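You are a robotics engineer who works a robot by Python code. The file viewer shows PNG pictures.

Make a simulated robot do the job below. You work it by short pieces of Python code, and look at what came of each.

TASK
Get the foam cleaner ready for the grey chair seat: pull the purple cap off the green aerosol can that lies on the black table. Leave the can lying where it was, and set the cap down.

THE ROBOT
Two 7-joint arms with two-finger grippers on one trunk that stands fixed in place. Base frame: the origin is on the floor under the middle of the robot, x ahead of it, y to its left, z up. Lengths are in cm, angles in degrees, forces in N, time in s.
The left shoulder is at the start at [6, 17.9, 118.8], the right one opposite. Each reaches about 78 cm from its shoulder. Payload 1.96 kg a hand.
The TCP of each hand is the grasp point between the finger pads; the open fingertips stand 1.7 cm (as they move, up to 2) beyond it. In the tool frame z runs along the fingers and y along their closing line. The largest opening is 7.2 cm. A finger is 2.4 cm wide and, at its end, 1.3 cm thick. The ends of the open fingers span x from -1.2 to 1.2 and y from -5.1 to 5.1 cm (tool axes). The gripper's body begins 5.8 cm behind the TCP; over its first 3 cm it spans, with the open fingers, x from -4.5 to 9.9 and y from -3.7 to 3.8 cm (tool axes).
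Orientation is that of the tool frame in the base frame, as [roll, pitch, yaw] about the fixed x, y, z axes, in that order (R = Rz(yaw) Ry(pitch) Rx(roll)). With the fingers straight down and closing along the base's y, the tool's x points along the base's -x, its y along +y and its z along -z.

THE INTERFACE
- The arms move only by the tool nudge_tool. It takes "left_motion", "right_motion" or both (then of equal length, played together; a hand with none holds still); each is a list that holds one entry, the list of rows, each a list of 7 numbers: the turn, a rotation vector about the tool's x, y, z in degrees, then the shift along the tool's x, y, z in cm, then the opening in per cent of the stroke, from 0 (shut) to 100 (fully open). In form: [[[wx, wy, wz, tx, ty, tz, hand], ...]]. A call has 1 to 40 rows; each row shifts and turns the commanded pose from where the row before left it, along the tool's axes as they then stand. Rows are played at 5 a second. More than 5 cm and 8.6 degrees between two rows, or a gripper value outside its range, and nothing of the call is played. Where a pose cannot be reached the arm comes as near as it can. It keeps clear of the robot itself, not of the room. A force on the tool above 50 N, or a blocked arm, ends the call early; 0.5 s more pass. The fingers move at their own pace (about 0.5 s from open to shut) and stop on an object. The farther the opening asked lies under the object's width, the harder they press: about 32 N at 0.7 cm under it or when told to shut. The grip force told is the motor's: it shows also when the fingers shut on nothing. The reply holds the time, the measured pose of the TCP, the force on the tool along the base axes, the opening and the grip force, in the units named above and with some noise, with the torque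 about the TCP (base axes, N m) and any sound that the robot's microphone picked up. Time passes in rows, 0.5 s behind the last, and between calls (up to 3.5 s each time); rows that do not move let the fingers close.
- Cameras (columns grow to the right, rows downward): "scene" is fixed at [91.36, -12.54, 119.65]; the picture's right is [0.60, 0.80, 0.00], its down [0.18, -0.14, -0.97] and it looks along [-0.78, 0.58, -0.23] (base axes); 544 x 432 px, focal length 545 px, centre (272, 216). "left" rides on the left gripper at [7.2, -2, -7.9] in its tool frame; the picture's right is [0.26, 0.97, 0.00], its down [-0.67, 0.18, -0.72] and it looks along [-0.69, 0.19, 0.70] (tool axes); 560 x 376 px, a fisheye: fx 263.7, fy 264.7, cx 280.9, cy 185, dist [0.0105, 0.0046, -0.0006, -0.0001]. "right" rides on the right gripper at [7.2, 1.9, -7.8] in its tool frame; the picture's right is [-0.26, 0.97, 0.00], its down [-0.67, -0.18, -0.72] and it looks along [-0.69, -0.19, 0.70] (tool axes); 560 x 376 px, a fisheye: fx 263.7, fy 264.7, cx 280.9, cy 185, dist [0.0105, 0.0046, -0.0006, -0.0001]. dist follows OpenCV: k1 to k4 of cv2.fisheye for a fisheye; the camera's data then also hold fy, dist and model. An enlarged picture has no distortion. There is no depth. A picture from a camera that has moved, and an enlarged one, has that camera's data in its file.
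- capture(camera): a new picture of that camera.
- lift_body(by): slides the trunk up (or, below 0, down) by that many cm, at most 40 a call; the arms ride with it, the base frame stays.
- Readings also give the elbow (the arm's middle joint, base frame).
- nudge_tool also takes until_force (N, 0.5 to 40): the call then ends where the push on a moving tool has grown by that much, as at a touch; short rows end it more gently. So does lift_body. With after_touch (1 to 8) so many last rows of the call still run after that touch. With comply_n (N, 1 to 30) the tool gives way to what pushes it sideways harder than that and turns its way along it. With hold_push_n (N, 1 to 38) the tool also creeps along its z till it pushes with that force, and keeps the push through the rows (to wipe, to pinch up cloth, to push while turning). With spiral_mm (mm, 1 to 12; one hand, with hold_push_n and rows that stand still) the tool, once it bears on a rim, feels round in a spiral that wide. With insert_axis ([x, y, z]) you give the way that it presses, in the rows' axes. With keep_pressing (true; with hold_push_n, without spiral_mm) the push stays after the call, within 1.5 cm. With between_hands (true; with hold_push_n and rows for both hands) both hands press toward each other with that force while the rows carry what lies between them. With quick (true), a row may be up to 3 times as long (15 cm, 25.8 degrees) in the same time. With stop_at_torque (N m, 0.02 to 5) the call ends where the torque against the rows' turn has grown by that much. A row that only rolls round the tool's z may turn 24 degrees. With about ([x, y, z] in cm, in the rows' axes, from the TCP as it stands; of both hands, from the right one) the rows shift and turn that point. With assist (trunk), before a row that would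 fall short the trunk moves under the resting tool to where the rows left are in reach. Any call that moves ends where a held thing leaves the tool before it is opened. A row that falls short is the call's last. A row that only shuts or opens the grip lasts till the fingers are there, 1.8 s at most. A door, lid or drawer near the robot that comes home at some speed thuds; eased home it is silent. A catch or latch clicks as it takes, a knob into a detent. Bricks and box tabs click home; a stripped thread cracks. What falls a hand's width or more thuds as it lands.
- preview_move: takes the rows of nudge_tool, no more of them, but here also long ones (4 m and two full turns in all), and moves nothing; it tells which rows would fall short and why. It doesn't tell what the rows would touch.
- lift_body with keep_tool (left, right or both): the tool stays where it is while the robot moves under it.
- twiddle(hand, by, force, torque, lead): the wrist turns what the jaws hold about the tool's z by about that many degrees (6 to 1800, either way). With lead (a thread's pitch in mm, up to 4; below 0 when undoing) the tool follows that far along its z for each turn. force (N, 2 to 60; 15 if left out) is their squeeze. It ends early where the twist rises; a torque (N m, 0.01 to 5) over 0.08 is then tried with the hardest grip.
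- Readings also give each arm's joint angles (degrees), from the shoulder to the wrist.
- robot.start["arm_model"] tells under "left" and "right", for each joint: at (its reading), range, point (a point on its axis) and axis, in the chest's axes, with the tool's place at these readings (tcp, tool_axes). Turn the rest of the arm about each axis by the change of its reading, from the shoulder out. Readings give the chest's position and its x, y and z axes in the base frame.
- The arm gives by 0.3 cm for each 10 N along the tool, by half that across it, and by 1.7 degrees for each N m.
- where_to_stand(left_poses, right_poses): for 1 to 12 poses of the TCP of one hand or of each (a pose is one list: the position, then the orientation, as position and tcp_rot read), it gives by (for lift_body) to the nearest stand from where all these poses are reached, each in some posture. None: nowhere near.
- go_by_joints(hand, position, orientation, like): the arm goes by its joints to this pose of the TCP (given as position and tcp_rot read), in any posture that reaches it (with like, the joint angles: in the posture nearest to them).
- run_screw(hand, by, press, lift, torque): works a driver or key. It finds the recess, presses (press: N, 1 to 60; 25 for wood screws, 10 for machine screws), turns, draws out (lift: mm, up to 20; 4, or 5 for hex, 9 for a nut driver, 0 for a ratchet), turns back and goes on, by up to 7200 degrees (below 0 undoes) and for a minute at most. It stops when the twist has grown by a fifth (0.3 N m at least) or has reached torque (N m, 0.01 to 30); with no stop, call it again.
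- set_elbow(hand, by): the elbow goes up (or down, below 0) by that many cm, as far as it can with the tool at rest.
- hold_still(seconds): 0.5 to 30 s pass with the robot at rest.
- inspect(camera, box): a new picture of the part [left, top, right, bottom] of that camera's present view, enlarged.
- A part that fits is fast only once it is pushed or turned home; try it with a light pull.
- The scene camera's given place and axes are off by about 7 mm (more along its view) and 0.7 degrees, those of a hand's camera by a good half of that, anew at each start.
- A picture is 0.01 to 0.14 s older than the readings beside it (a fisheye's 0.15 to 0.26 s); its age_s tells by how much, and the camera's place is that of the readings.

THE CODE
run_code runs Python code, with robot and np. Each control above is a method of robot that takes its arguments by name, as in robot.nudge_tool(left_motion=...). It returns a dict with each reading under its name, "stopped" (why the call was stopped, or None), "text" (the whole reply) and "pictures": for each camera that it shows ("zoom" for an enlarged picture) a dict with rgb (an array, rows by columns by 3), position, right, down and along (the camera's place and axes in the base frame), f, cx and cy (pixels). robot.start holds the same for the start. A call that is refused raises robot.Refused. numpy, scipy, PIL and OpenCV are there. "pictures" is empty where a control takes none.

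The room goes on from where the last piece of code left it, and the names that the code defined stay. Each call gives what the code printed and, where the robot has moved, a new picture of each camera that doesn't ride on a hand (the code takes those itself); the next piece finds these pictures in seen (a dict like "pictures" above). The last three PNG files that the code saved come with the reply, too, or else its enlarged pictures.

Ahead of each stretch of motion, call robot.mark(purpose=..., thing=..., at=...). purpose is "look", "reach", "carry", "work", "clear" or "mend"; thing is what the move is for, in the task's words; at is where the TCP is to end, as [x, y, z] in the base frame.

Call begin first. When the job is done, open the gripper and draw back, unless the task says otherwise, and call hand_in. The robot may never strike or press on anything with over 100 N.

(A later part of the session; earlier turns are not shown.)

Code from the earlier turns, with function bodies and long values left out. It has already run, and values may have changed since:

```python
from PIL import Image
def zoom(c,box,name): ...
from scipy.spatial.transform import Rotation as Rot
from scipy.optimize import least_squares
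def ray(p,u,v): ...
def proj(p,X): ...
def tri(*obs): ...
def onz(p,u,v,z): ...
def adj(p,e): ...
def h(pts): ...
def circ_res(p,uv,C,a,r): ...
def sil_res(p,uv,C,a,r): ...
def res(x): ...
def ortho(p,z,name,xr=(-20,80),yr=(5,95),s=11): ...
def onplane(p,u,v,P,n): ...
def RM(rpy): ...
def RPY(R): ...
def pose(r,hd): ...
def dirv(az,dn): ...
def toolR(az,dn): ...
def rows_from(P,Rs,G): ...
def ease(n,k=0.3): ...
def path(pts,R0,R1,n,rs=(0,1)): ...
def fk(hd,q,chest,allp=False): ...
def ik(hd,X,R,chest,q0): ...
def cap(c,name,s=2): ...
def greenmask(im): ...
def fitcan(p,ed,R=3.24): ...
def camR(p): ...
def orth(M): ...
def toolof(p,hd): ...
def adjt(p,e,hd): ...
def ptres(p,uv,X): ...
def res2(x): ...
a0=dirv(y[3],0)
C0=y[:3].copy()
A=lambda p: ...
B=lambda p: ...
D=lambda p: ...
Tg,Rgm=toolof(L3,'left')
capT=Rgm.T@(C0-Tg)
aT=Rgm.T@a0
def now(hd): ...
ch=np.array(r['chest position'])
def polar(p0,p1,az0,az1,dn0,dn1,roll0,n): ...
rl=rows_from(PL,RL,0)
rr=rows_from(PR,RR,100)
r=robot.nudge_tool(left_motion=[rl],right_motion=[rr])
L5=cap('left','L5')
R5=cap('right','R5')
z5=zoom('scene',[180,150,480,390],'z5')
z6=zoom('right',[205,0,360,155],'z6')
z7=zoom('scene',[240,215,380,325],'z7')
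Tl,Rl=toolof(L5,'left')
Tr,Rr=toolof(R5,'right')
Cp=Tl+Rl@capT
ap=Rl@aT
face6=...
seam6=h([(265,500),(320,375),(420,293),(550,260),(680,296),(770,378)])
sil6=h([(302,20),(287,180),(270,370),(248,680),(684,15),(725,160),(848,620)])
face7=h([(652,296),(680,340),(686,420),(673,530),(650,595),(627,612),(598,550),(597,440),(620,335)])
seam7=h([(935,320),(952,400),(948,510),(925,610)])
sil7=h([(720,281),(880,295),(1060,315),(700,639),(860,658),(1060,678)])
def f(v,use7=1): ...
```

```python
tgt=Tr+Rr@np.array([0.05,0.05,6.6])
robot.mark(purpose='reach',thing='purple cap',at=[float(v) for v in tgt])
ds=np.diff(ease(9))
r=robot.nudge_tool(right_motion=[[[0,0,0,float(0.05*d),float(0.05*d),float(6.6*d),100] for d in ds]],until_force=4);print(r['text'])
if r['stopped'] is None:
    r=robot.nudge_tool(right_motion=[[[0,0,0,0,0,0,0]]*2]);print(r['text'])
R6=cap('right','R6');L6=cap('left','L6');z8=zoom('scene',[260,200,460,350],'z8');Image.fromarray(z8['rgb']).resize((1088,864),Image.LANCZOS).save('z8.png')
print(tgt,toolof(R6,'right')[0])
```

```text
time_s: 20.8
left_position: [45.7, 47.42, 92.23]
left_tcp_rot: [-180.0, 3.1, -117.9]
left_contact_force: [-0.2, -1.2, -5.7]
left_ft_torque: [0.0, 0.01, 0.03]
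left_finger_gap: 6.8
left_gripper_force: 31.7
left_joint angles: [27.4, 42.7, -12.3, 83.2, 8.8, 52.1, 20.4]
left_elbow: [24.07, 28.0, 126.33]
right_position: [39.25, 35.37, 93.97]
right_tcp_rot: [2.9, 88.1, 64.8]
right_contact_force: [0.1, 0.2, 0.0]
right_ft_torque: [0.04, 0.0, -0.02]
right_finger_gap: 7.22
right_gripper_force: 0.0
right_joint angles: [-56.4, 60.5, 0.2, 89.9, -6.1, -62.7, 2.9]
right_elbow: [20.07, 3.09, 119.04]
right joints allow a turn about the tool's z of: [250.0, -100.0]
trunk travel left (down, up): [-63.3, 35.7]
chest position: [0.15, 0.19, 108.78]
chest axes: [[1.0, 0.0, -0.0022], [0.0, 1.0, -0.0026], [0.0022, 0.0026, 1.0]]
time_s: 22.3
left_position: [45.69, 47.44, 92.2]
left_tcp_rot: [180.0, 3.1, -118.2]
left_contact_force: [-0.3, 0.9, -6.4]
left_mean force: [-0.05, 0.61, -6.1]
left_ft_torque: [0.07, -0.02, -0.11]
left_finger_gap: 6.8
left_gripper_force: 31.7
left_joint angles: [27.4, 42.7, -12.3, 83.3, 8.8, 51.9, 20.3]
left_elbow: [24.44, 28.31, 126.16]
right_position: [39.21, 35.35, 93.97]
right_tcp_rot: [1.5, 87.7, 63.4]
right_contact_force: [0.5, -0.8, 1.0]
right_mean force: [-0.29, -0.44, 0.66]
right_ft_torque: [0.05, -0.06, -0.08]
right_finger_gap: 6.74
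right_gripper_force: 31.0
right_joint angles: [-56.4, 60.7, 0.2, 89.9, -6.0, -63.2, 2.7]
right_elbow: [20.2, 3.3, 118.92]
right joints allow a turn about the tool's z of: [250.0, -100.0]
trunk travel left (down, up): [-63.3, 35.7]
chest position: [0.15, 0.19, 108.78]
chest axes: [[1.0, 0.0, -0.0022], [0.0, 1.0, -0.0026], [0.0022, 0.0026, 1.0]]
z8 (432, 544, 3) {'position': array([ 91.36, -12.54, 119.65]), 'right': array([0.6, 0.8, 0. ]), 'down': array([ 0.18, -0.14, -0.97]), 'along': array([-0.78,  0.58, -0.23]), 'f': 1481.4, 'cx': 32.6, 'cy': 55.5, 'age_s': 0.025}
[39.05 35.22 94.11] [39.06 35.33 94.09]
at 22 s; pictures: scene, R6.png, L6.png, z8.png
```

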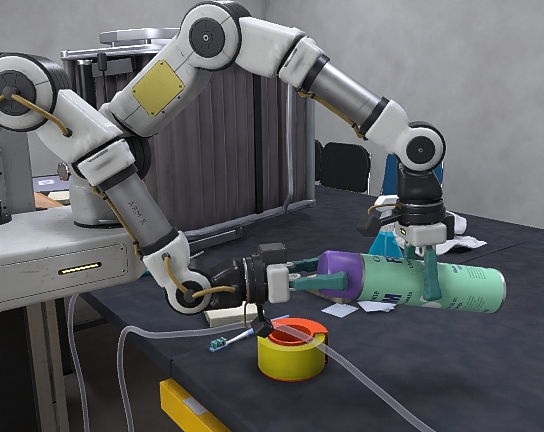

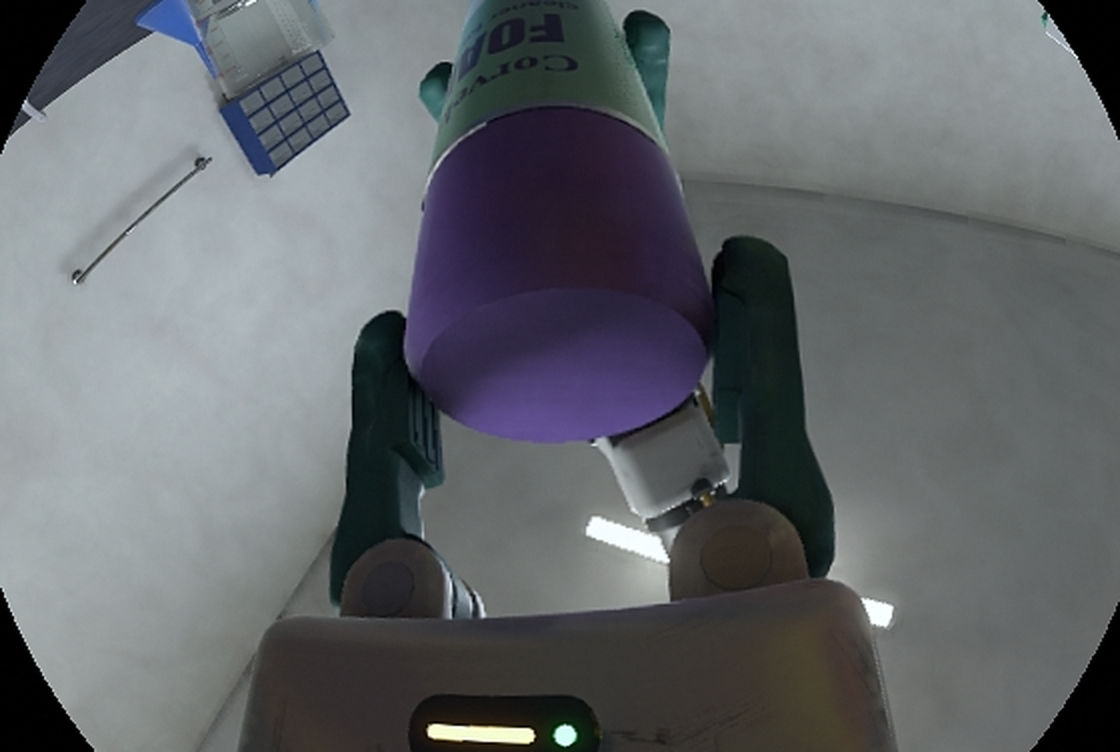

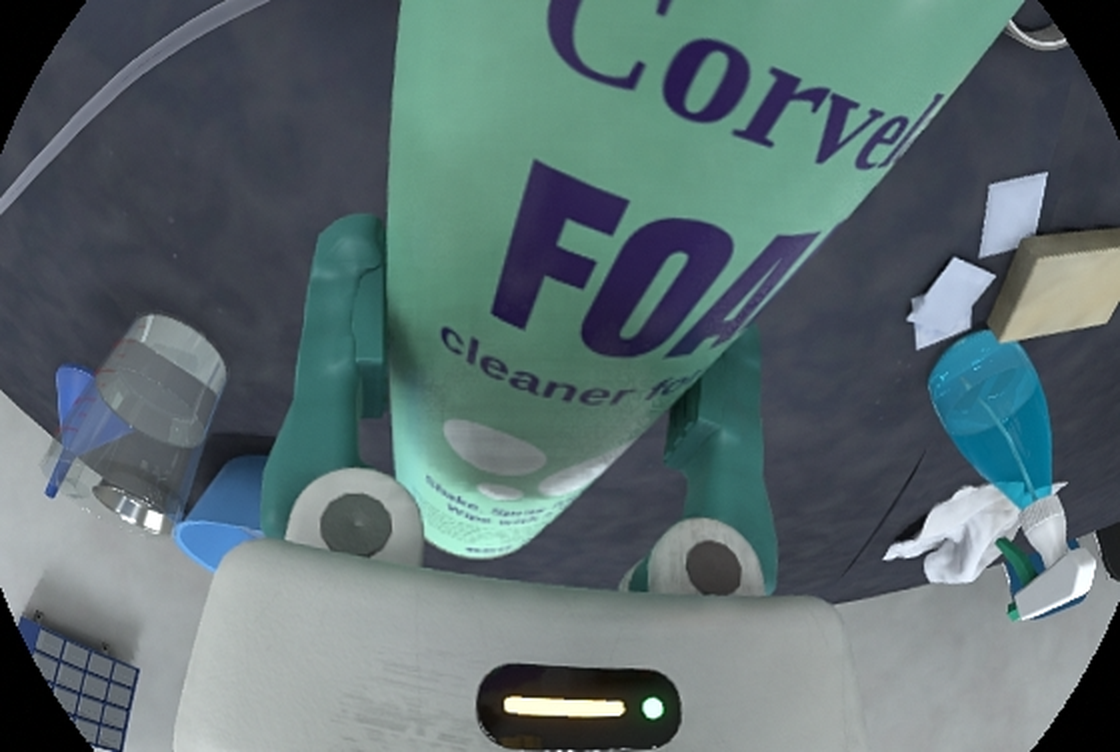

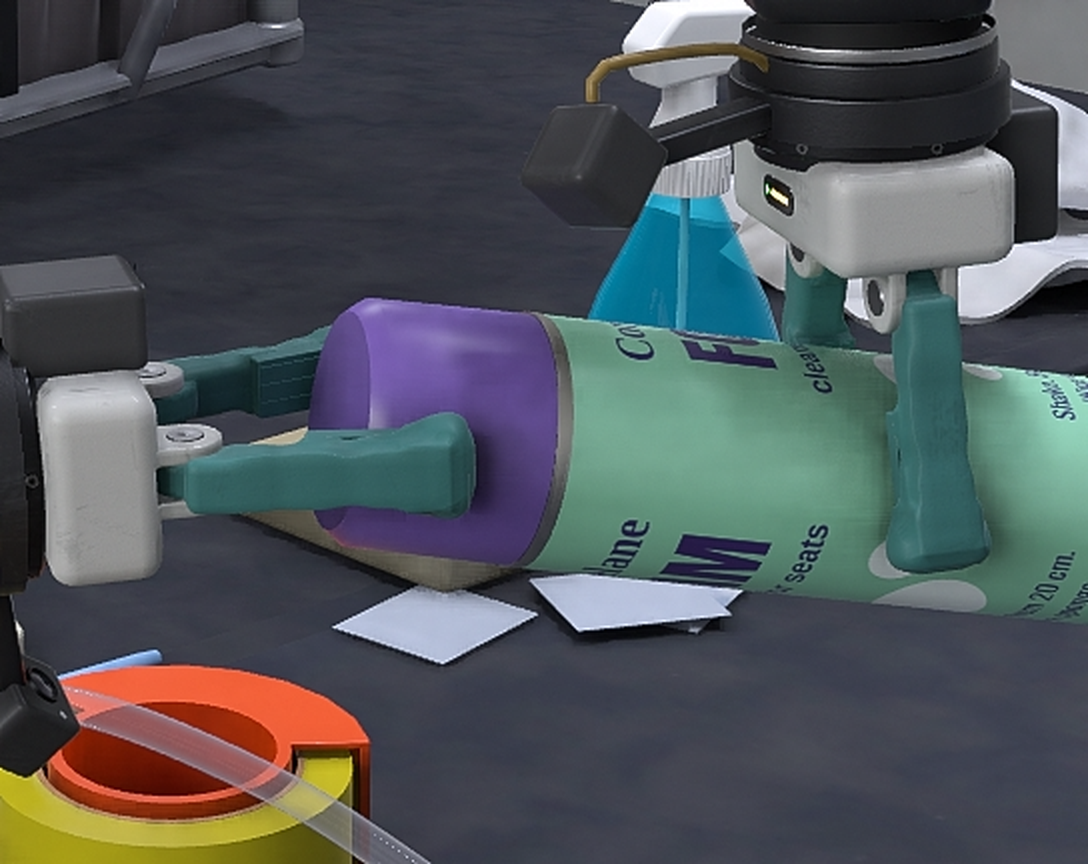

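```python
Tr,Rr=toolof(R6,'right');aR=np.array([0.205,0,0.979])
steps=[0.2,0.25,0.25,0.25,0.25,0.3,0.35,0.45,0.6,0.8,1.0,1.0,0.8,0.4]
robot.mark(purpose='work',thing='purple cap',at=[float(v) for v in Tr-Rr@aR*sum(steps)])
r=robot.nudge_tool(right_motion=[[[0,0,0,*[float(v) for v in -aR*d],0] for d in steps]]);print(r['text'])
R7=cap('right','R7');L7=cap('left','L7');z9=zoom('scene',[210,190,460,360],'z9');Image.fromarray(z9['rgb']).resize((1088,864),Image.LANCZOS).save('z9.png')
```

```text
time_s: 25.6
left_position: [45.7, 47.43, 92.23]
left_tcp_rot: [180.0, 3.0, -117.9]
left_contact_force: [-1.0, -0.1, -5.7]
left_ft_torque: [-0.04, 0.04, -0.01]
left_finger_gap: 6.8
left_gripper_force: 30.9
left_joint angles: [27.4, 42.7, -12.3, 83.1, 8.8, 52.2, 20.4]
left_elbow: [24.36, 28.06, 126.25]
right_position: [35.88, 29.33, 95.11]
right_tcp_rot: [2.6, 88.0, 64.4]
right_contact_force: [-0.4, 0.1, -0.7]
right_ft_torque: [-0.05, 0.05, 0.02]
right_finger_gap: 6.74
right_gripper_force: 31.8
right_joint angles: [-56.5, 51.3, -1.2, 109.2, -6.4, -73.1, 3.1]
right_elbow: [19.21, 1.47, 122.98]
right joints allow a turn about the tool's z of: [260.0, -130.0]
trunk travel left (down, up): [-63.3, 35.7]
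chest position: [0.21, 0.22, 108.65]
chest axes: [[1.0, 0.0, -0.0021], [0.0, 1.0, -0.0025], [0.0021, 0.0025, 1.0]]
heard: pop
z9 (432, 544, 3) {'position': array([ 91.36, -12.54, 119.65]), 'right': array([0.6, 0.8, 0. ]), 'down': array([ 0.18, -0.14, -0.97]), 'along': array([-0.78,  0.58, -0.23]), 'f': 1185.1, 'cx': 134.9, 'cy': 87.6, 'age_s': 0.041}
at 26 s; pictures: scene, R7.png, L7.png, z9.png
```

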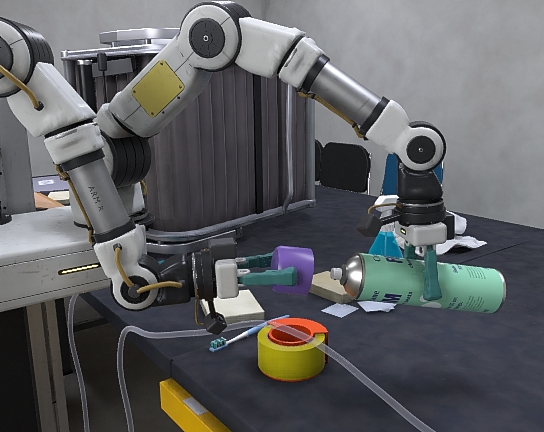

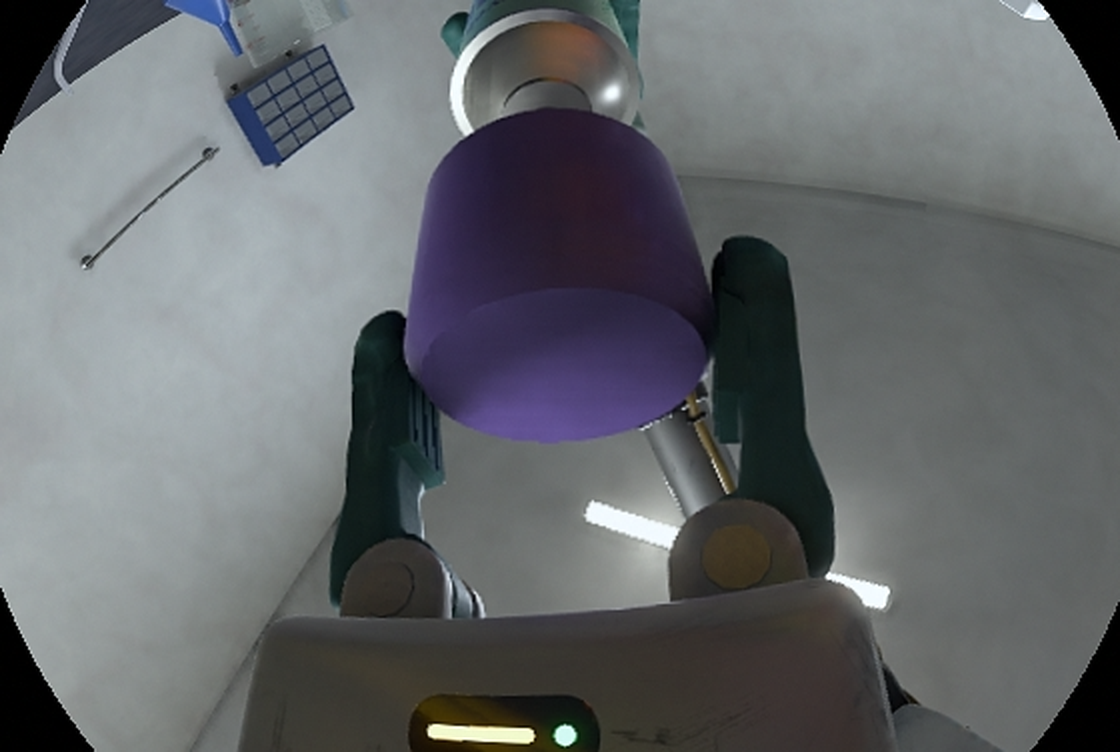

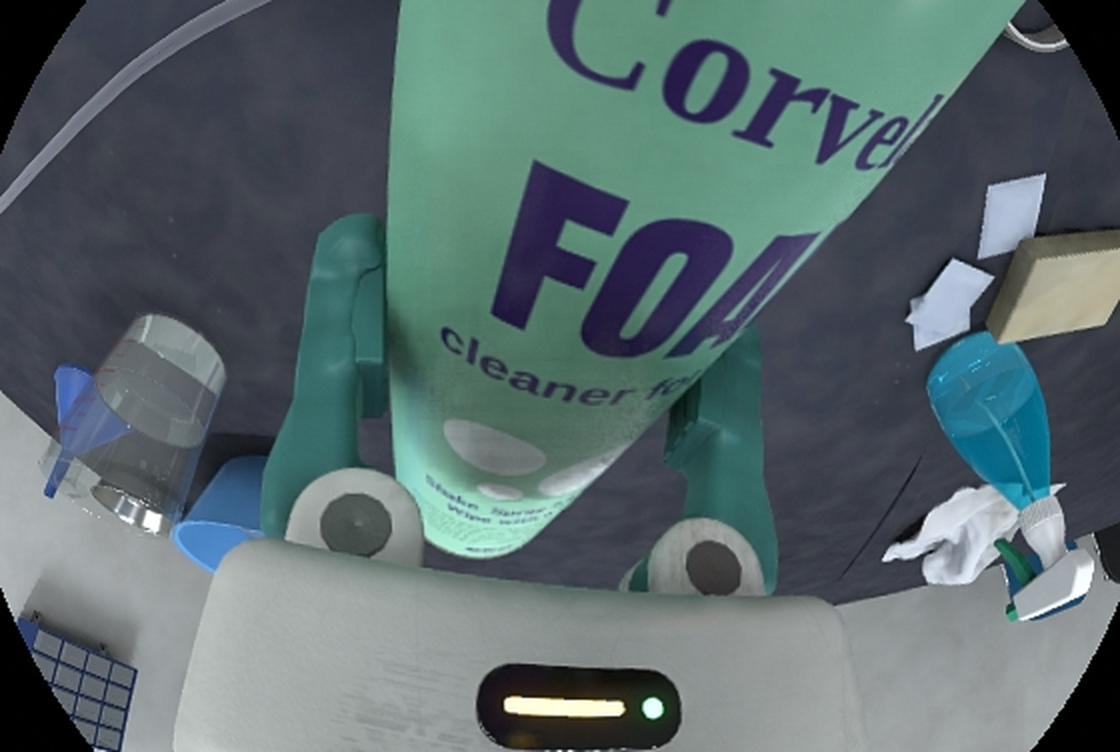

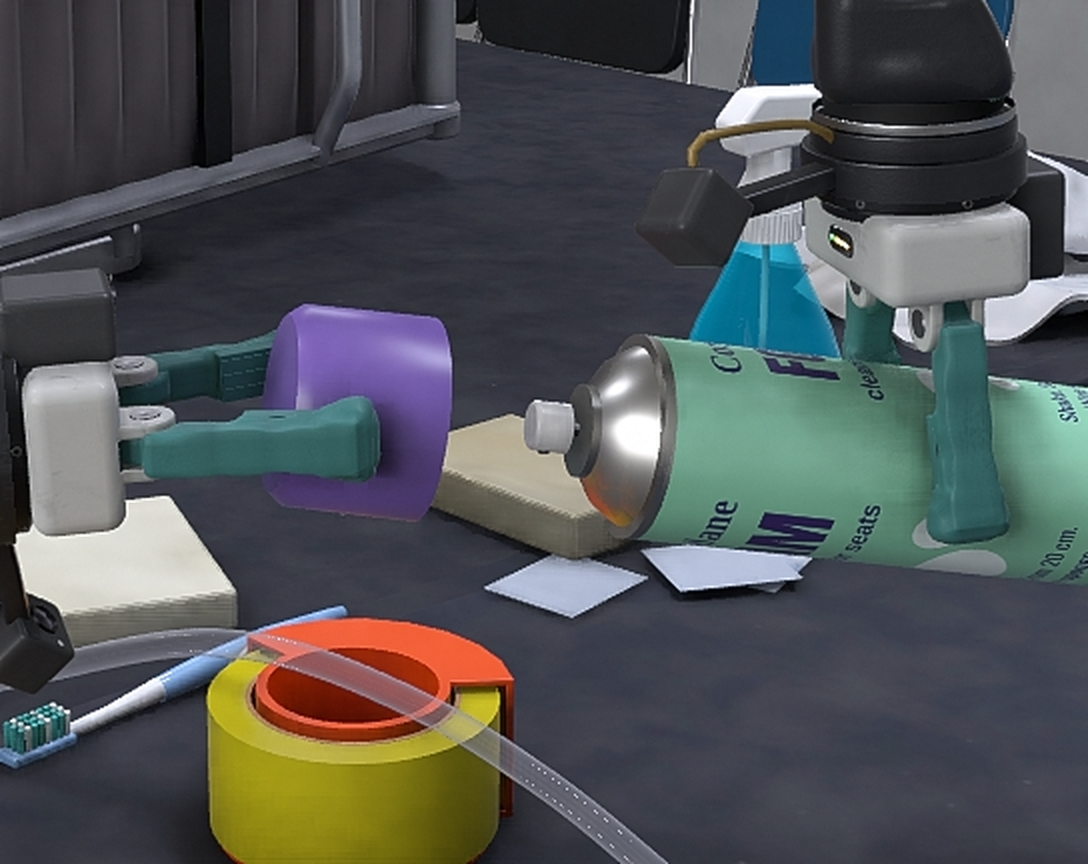

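```python
pl,Rl=toolof(L7,'left');pr,Rr=toolof(R7,'right')
N=22
PL,RL=path([pl,[40,55,91.3],[32.5,66.5,87],[29.1,72.9,82.6],Tg+[0,0,1.2]],Rl,Rgm,N,(0,0.85))
pc=np.array([41.2,29.8,79.05]);Rc=toolR(54,78.3)
s=ease(N);u=np.clip(s/0.88,0,1);u=0.5*u+0.5*(3*u**2-2*u**3)
PR=np.c_[pr[0]+(pc[0]-pr[0])*u,pr[1]+(pc[1]-pr[1])*u-1.5*np.sin(np.pi*u),pr[2]+(pc[2]+1.3-pr[2])*s**1.4]
RR=np.array([toolR(62+(54-62)*k,-2+(78.3+2)*k) for k in u]);print(Rot.from_matrix(RR[0].T@Rr).as_rotvec(degrees=True));RR[0]=Rr
q=np.array(r['right_joint angles'])
for p_,R_ in list(zip(PR,RR))[::2]:
    q,e=ik('right',p_,R_,ch,q);print(p_,q.round(0),round(e,2),'cam',p_+R_@[9.9,1.9,-7],'rim',p_+R_@aR*4)
rl=rows_from(PL,RL,0);rr=rows_from(PR,RR,0)
print(np.linalg.norm(np.array(rr)[:,:3],axis=1).max(),np.linalg.norm(np.array(rl)[:,3:6],axis=1).max())
print(robot.preview_move(left_motion=[rl+rows_from([PL[-1],PL[-1]-[0,0,1.6]],[Rgm]*2,0)],right_motion=[rr+rows_from([PR[-1],PR[-1]-[0,0,2]],[Rc]*2,0)])['text'])
```

```text
[ 0.1  -0.08  0.14]
[35.96 29.31 95.12] [-56.  52.  -0. 109.  -7. -73.   3.] 0.0 cam [31.13 24.36 84.98] rim [37.81 32.79 94.45]
[36.02 29.26 95.06] [-55.  51.  -0. 109.  -7. -71.   2.] 0.0 cam [31.13 24.14 85.04] rim [37.87 32.73 94.32]
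[36.25 29.08 94.7 ] [-55.  49.  -0. 110.  -7. -67.   2.] 0.0 cam [31.04 23.45 85.12] rim [38.1  32.48 93.72]
[36.76 28.69 93.82] [-55.  47.  -0. 111.  -7. -57.   3.] 0.0 cam [30.88 22.07 85.33] rim [38.57 31.93 92.31]
[37.6  28.22 92.32] [-54.  43.  -0. 109.  -8. -40.   4.] 0.0 cam [30.72 20.29 85.95] rim [39.26 31.04 90.03]
[38.54 28.05 90.52] [-53.  43.   0. 103. -11. -19.   7.] 0.0 cam [30.8  19.23 86.94] rim [39.92 30.26 87.48]
[39.49 28.36 88.48] [-50.  47.   5.  92.  -8.   4.   3.] 0.0 cam [31.24 19.29 87.94] rim [40.46 29.83 84.89]
[40.35 28.99 86.26] [-52.  55.   2.  76.  -2.  24.  -1.] 0.0 cam [32.   20.27 88.47] rim [40.86 29.72 82.36]
[41.   29.6  83.87] [-53.  66.   0.  58.  -0.  42.  -1.] 0.0 cam [32.83 21.49 88.12] rim [41.12 29.77 79.88]
[41.2  29.8  81.95] [-54.  72.   0.  49.  -0.  47.  -0.] 0.0 cam [33.13 21.93 86.8 ] rim [41.19 29.79 77.95]
[41.2  29.8  80.75] [-54.  74.   0.  48.   0.  46.  -0.] 0.0 cam [33.13 21.93 85.6 ] rim [41.19 29.79 76.75]
[41.2  29.8  80.35] [-54.  75.   0.  47.   0.  46.  -0.] 0.0 cam [33.13 21.93 85.2 ] rim [41.19 29.79 76.35]
7.405981915864659 2.2673002929111195
every row is in reach
at 26 s; pictures: scene
```

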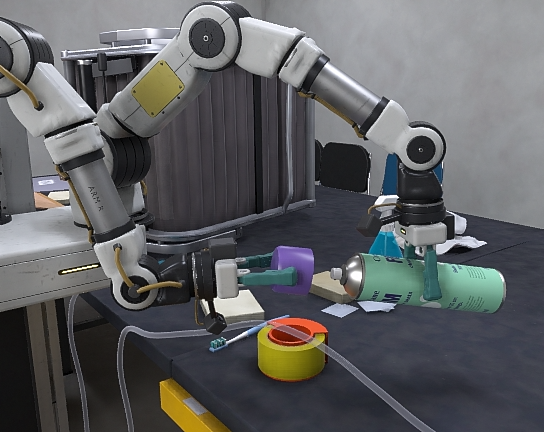

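```python
robot.mark(purpose='carry',thing='green aerosol can',at=[float(v) for v in Tg])
r=robot.nudge_tool(left_motion=[rl],right_motion=[rr]);print(r['text'])
R8=cap('right','R8');L8=cap('left','L8');z9=zoom('scene',[240,220,510,432],'z9');Image.fromarray(z9['rgb']).resize((1088,864),Image.LANCZOS).save('z9.png')
pl,Rl=toolof(L8,'left');print(pl-Tg,Rot.from_matrix(Rl.T@Rgm).as_rotvec(degrees=True))
```

```text
time_s: 28.6
left_position: [34.79, 62.82, 88.81]
left_tcp_rot: [179.4, 9.5, -103.4]
left_contact_force: [-0.4, -0.2, 0.5]
left_ft_torque: [0.0, -0.03, 0.03]
left_finger_gap: 1.72
left_gripper_force: 0.1
left_joint angles: [45.2, 51.5, -16.6, 76.0, 12.6, 45.4, 13.7]
left_elbow: [21.75, 35.19, 123.03]
right_position: [39.42, 28.39, 88.71]
right_tcp_rot: [-179.9, 39.1, -123.0]
right_contact_force: [0.6, 0.3, 0.2]
right_ft_torque: [0.02, 0.02, 0.0]
right_finger_gap: 6.74
right_gripper_force: 31.8
right_joint angles: [-49.6, 46.2, 5.0, 93.1, -14.2, 1.7, 8.8]
right_elbow: [20.1, -1.03, 124.54]
left joints allow a turn about the tool's z of: [220.0, -170.0]
right joints allow a turn about the tool's z of: [250.0, -240.0]
trunk travel left (down, up): [-63.2, 35.8]
chest position: [0.11, 0.17, 108.74]
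chest axes: [[1.0, 0.0, -0.0013], [0.0, 1.0, -0.002], [0.0013, 0.002, 1.0]]
heard: thud
stopped in row 12 (left hand): the held thing left the tool; the commanded pose is now the measured one
z9 (432, 544, 3) {'position': array([ 91.36, -12.54, 119.65]), 'right': array([0.6, 0.8, 0. ]), 'down': array([ 0.18, -0.14, -0.97]), 'along': array([-0.78,  0.58, -0.23]), 'f': 1097.3, 'cx': 64.5, 'cy': -3.2, 'age_s': 0.02}
[  5.95 -10.9    9.77] [-1.27 -3.49 -7.86]
at 29 s; pictures: scene, R8.png, L8.png, z9.png
```

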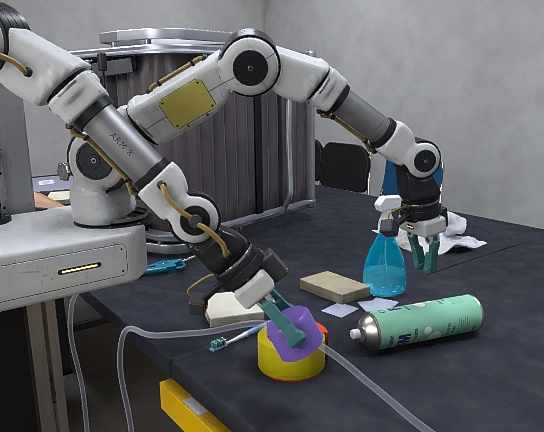

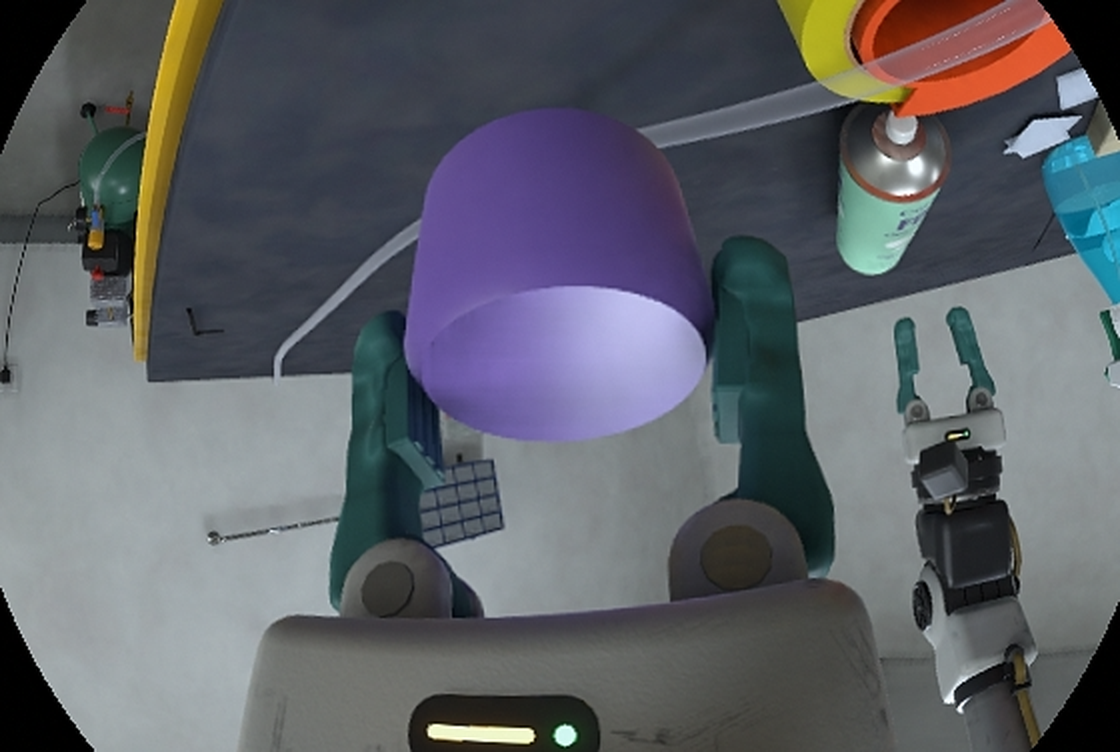

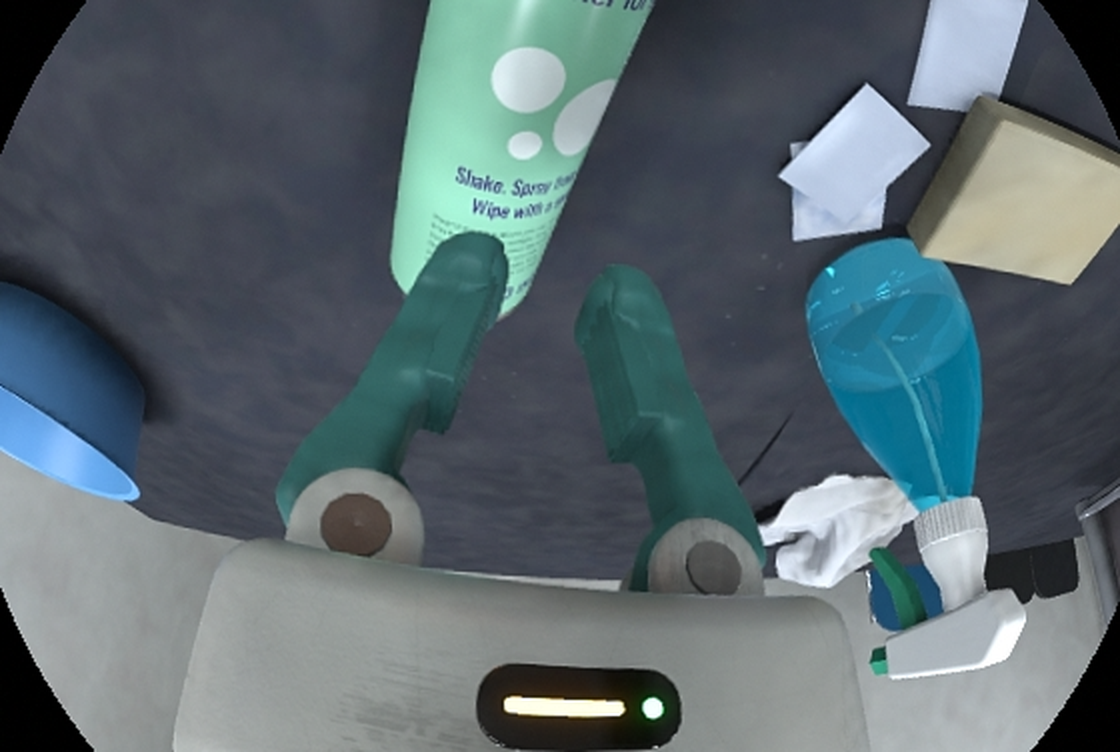

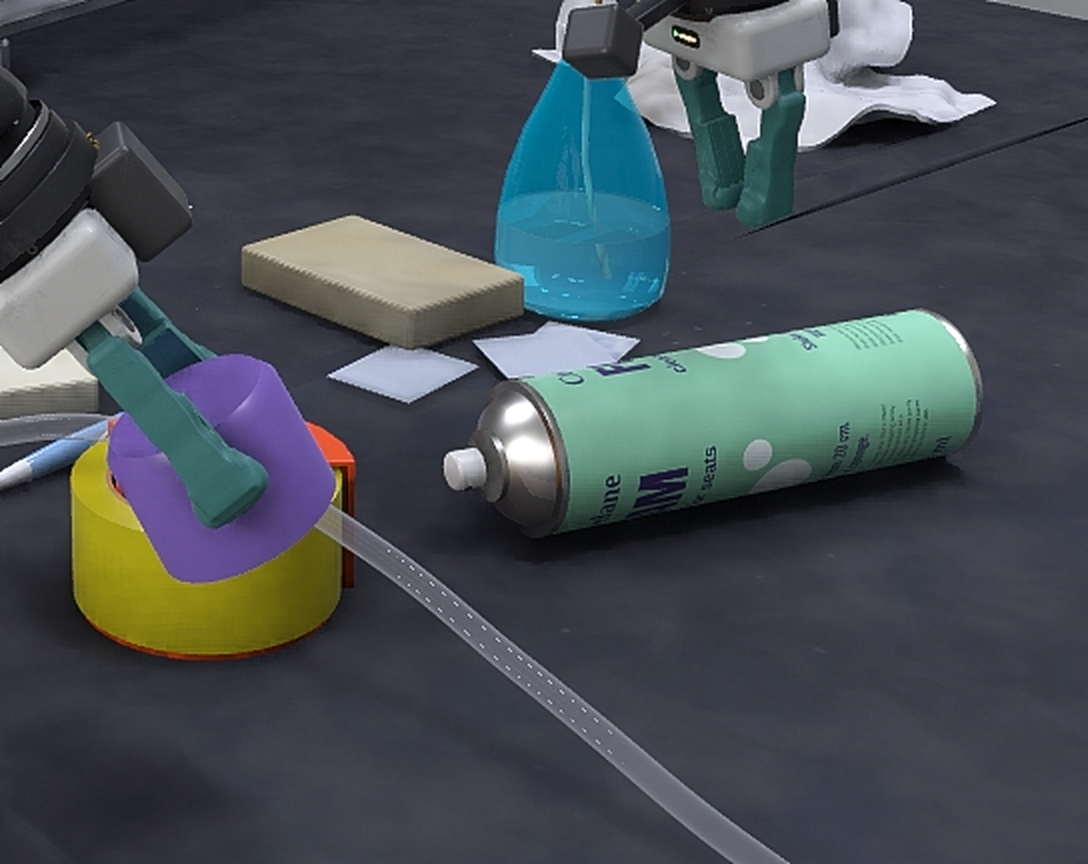

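```python
r8=r
z10=zoom('scene',[335,265,500,385],'z10');Image.fromarray(z10['rgb']).resize((1088,864),Image.LANCZOS).save('z10.png')
z11=zoom('left',[170,0,350,180],'z11');Image.fromarray(z11['rgb']).resize((1120,1120),Image.LANCZOS).save('z11.png')
z12=zoom('right',[395,40,500,145],'z12');Image.fromarray(z12['rgb']).resize((1120,1120),Image.LANCZOS).save('z12.png')
```

```text
z10 (432, 544, 3) {'position': array([ 91.36, -12.54, 119.65]), 'right': array([0.6, 0.8, 0. ]), 'down': array([ 0.18, -0.14, -0.97]), 'along': array([-0.78,  0.58, -0.23]), 'f': 1795.6, 'cx': -207.7, 'cy': -143.4, 'age_s': 0.02}
z11 (560, 560, 3) {'position': array([34.77, 54.19, 95.41]), 'right': array([-1.  , -0.03, -0.04]), 'down': array([-0.05,  0.57,  0.82]), 'along': array([-0.  ,  0.82, -0.57]), 'f': 637.4, 'cx': 349.6, 'cy': 571.8, 'age_s': 0.196}
z12 (560, 560, 3) {'position': array([32.15, 20.72, 90.5 ]), 'right': array([-0.7 ,  0.7 ,  0.16]), 'down': array([ 0.19, -0.04,  0.98]), 'along': array([ 0.69,  0.72, -0.11]), 'f': 713.5, 'cx': -331.3, 'cy': 631.5, 'age_s': 0.195}
at 29 s; pictures: z10.png, z11.png, z12.png
```

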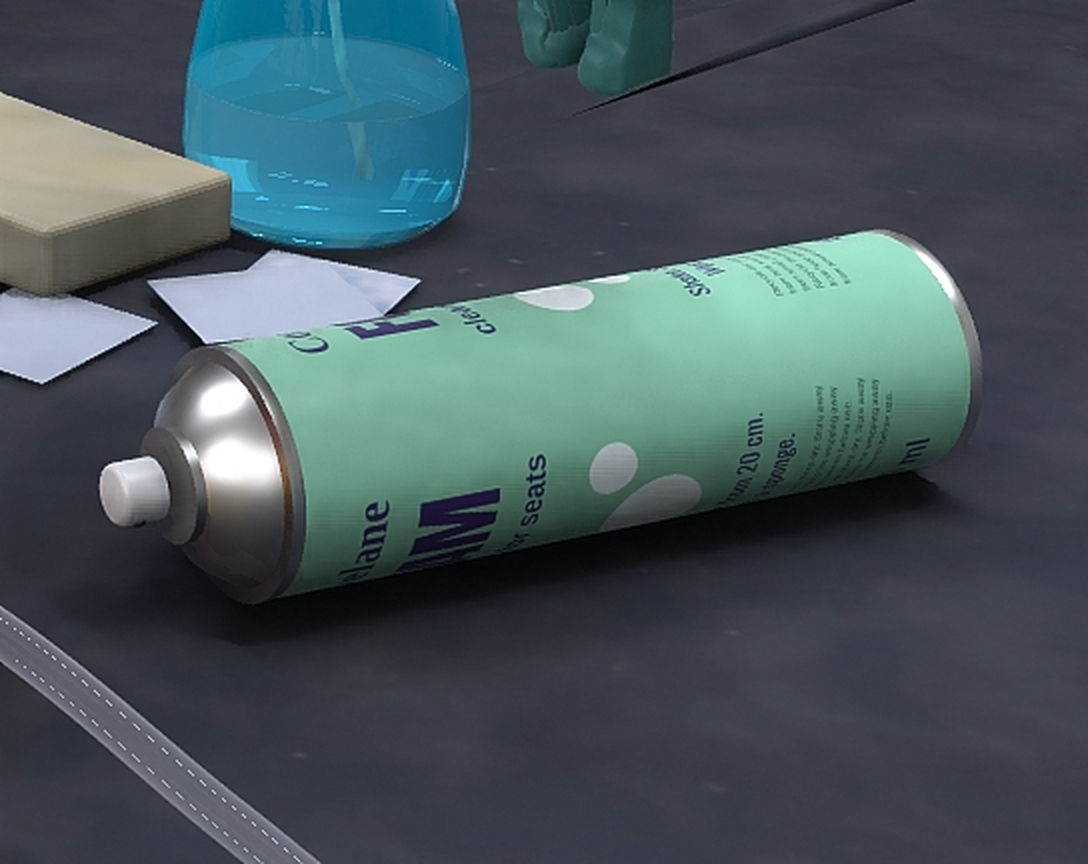

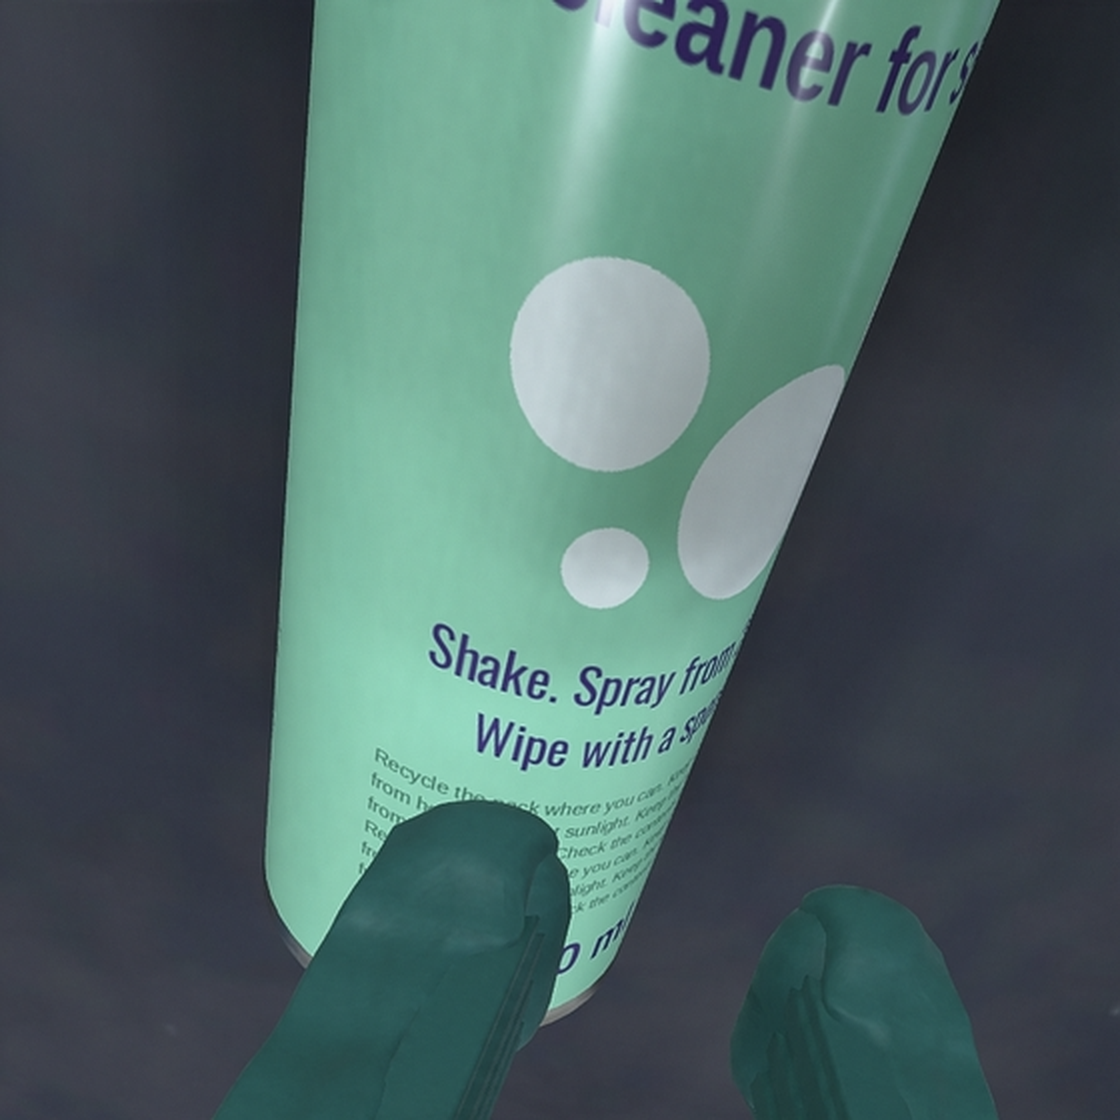

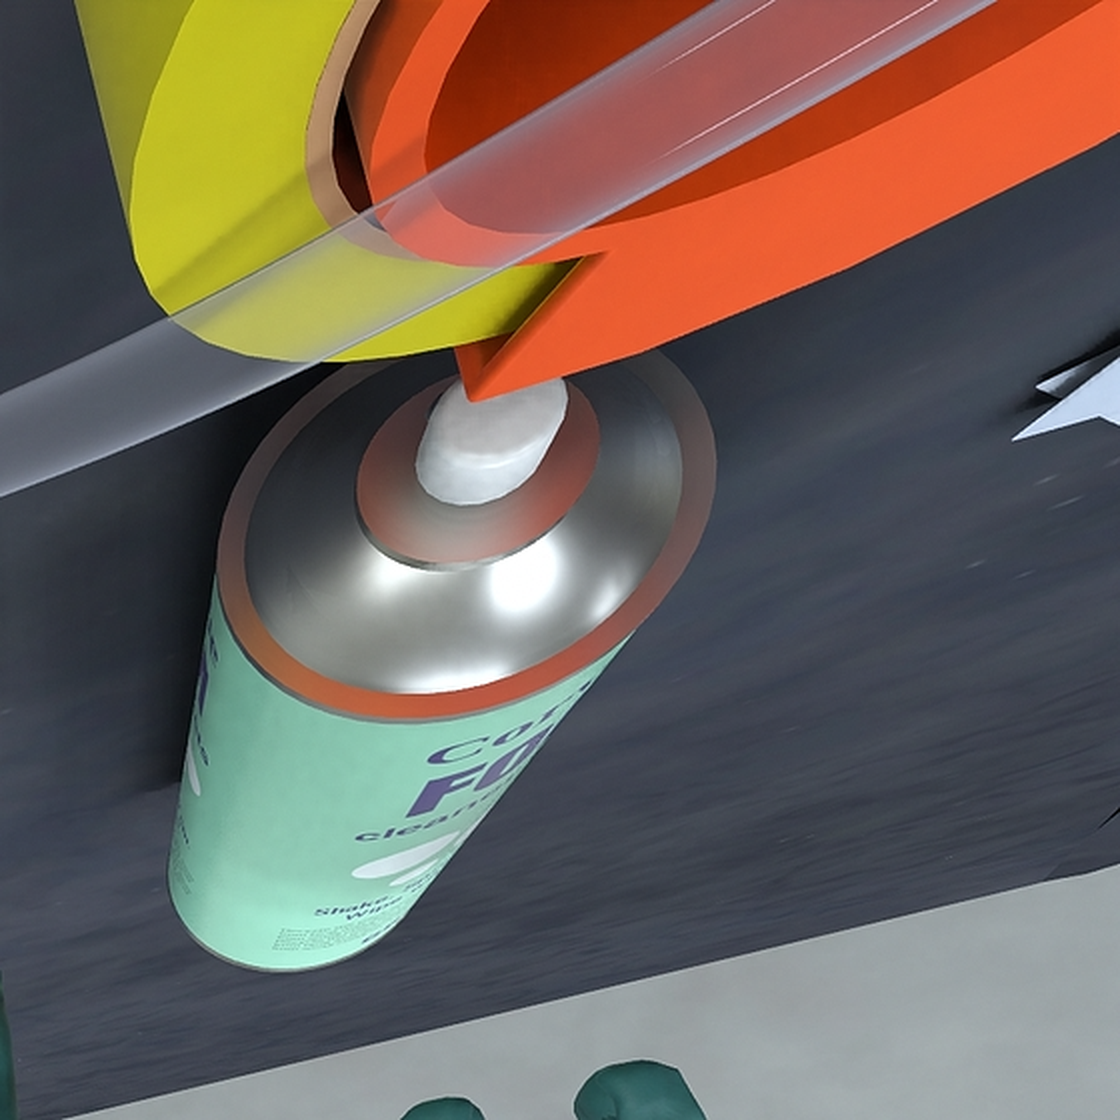

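```python
sil11=h([(315,15),(303,200),(291,400),(280,600),(267,820),(990,15),(915,200),(830,410),(750,615),(650,868)])
bot11=h([(278,935),(303,968),(548,1025),(585,1003)])
sil10=h([(300,334),(500,296),(800,241),(340,585),(600,534),(880,477)])
bot10=h([(910,241),(955,285),(982,370),(968,440)])
seam10=h([(230,355),(270,410),(293,490),(285,570)])
sil12=h([(208,615),(188,740),(171,840),(600,675),(500,805),(410,920)])
seam12=h([(717,450),(680,575),(560,685),(420,718),(280,684),(217,560),(260,430)])
def f(v,w):
    C=v[:3];a=dirv(v[3],0);R,Lc,Lt=3.27,4.68,26.38
    o=sil_res(B(z11),sil11,C,a,R)+circ_res(B(z11),bot11,C+a*Lt,a,R)
    o2=sil_res(A(z10),sil10,C,a,R)+circ_res(A(z10),bot10,C+a*Lt,a,R)+circ_res(A(z10),seam10,C+a*Lc,a,R)+sil_res(D(z12),sil12,C,a,R)+circ_res(D(z12),seam12,C+a*Lc,a,R)
    return np.r_[o,w*np.array(o2)]
pl,Rl=toolof(z11,'left')
for w in (1,0,0.2):
    s=least_squares(f,[34,46,78.3,75],args=(w,),diff_step=1e-3);a1=dirv(s.x[3],0);M1=s.x[:3]+14.7*a1
    print(w,s.x,np.sqrt(np.mean(s.fun**2)),'mid',M1,'tool',Rl.T@(M1-pl))
print('old mid',C0+14.7*a0)
```

```text
1 [31.9  46.26 78.5  74.26] 0.11190189854323135 mid [35.88 60.41 78.5 ] tool [ 3.75 -1.75  9.82]
0 [31.82 46.06 78.33 74.21] 0.0051157076868816225 mid [35.82 60.21 78.33] tool [ 3.98 -1.73  9.96]
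0.2 [31.84 46.09 78.37 74.25] 0.03452796864027348 mid [35.83 60.24 78.37] tool [ 3.94 -1.73  9.92]
old mid [28.78 74.2  78.34]
at 29 s; pictures: none, as the robot has not moved
```

```python
M1=np.array([35.82,60.22,78.34]);yaw1=74.22;a1=dirv(yaw1,0)
Rg1=toolR(yaw1,90-12);pg1=M1+[0,0,0.6];pre1=pg1-6.3*Rg1[:,2]
pl,Rl=now('left');pr,Rr=now('right');N=10
PL,RL=path([pl,(pl+pre1)/2+[0,0,0.5],pre1],Rl,Rg1,N)
G=[24,40,55,70,85,100,100,100,100,100,100]
PR,RR=path([pr,[40.7,29.3,84.8],pc+[0,0,1.3]],Rr,Rc,N,(0,0.85))
rl=rows_from(PL,RL,G);rr=rows_from(PR,RR,0);print(np.linalg.norm(np.array(rr)[:,:3],axis=1).max())
pv=robot.preview_move(left_motion=[rl],right_motion=[rr])['text'];print(pv)
if 'every row' in pv:
    robot.mark(purpose='mend',thing='green aerosol can',at=[float(v) for v in pg1])
    r=robot.nudge_tool(left_motion=[rl],right_motion=[rr]);print(r['text'])
    R9=cap('right','R9')
    z13=zoom('left',[130,0,410,300],'z13');Image.fromarray(z13['rgb']).resize((1120,1120),Image.LANCZOS).save('z13.png')
    pl,Rl=toolof(z13,'left');print(pl,pre1,Rl.T@(M1-pl),Rl.T@a1)
```

```text
4.628540115258702
every row is in reach
time_s: 31.1
left_position: [35.67, 59.06, 84.97]
left_tcp_rot: [179.9, 11.6, -105.8]
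left_contact_force: [-0.5, -0.1, 0.2]
left_ft_torque: [0.0, 0.01, -0.01]
left_finger_gap: 7.23
left_gripper_force: 0.1
left_joint angles: [41.3, 50.2, -15.5, 87.0, 12.8, 33.5, 14.0]
left_elbow: [22.54, 33.81, 123.67]
right_position: [41.19, 29.63, 80.27]
right_tcp_rot: [-179.9, 11.7, -126.1]
right_contact_force: [-0.9, -0.2, -0.8]
right_ft_torque: [-0.03, 0.01, 0.0]
right_finger_gap: 6.74
right_gripper_force: 31.5
right_joint angles: [-49.1, 74.1, 9.6, 49.3, -12.2, 45.4, 4.6]
right_elbow: [23.08, 2.91, 112.94]
left joints allow a turn about the tool's z of: [230.0, -190.0]
right joints allow a turn about the tool's z of: [190.0, -190.0]
trunk travel left (down, up): [-63.2, 35.8]
chest position: [0.16, 0.22, 108.74]
chest axes: [[1.0, 0.0, -0.0018], [0.0, 1.0, -0.0024], [0.0018, 0.0024, 1.0]]
z13 (560, 560, 3) {'position': array([35.18, 50.15, 91.35]), 'right': array([-1.  ,  0.02, -0.05]), 'down': array([-0.04,  0.54,  0.84]), 'along': array([ 0.04,  0.84, -0.54]), 'f': 376.9, 'cx': 306.4, 'cy': 362.5, 'age_s': 0.172}
[35.6  59.01 85.1 ] [35.46 58.96 85.1 ] [0.19 0.11 6.86] [-0.98 -0.    0.21]
at 31 s; pictures: scene, R9.png, z13.png
```

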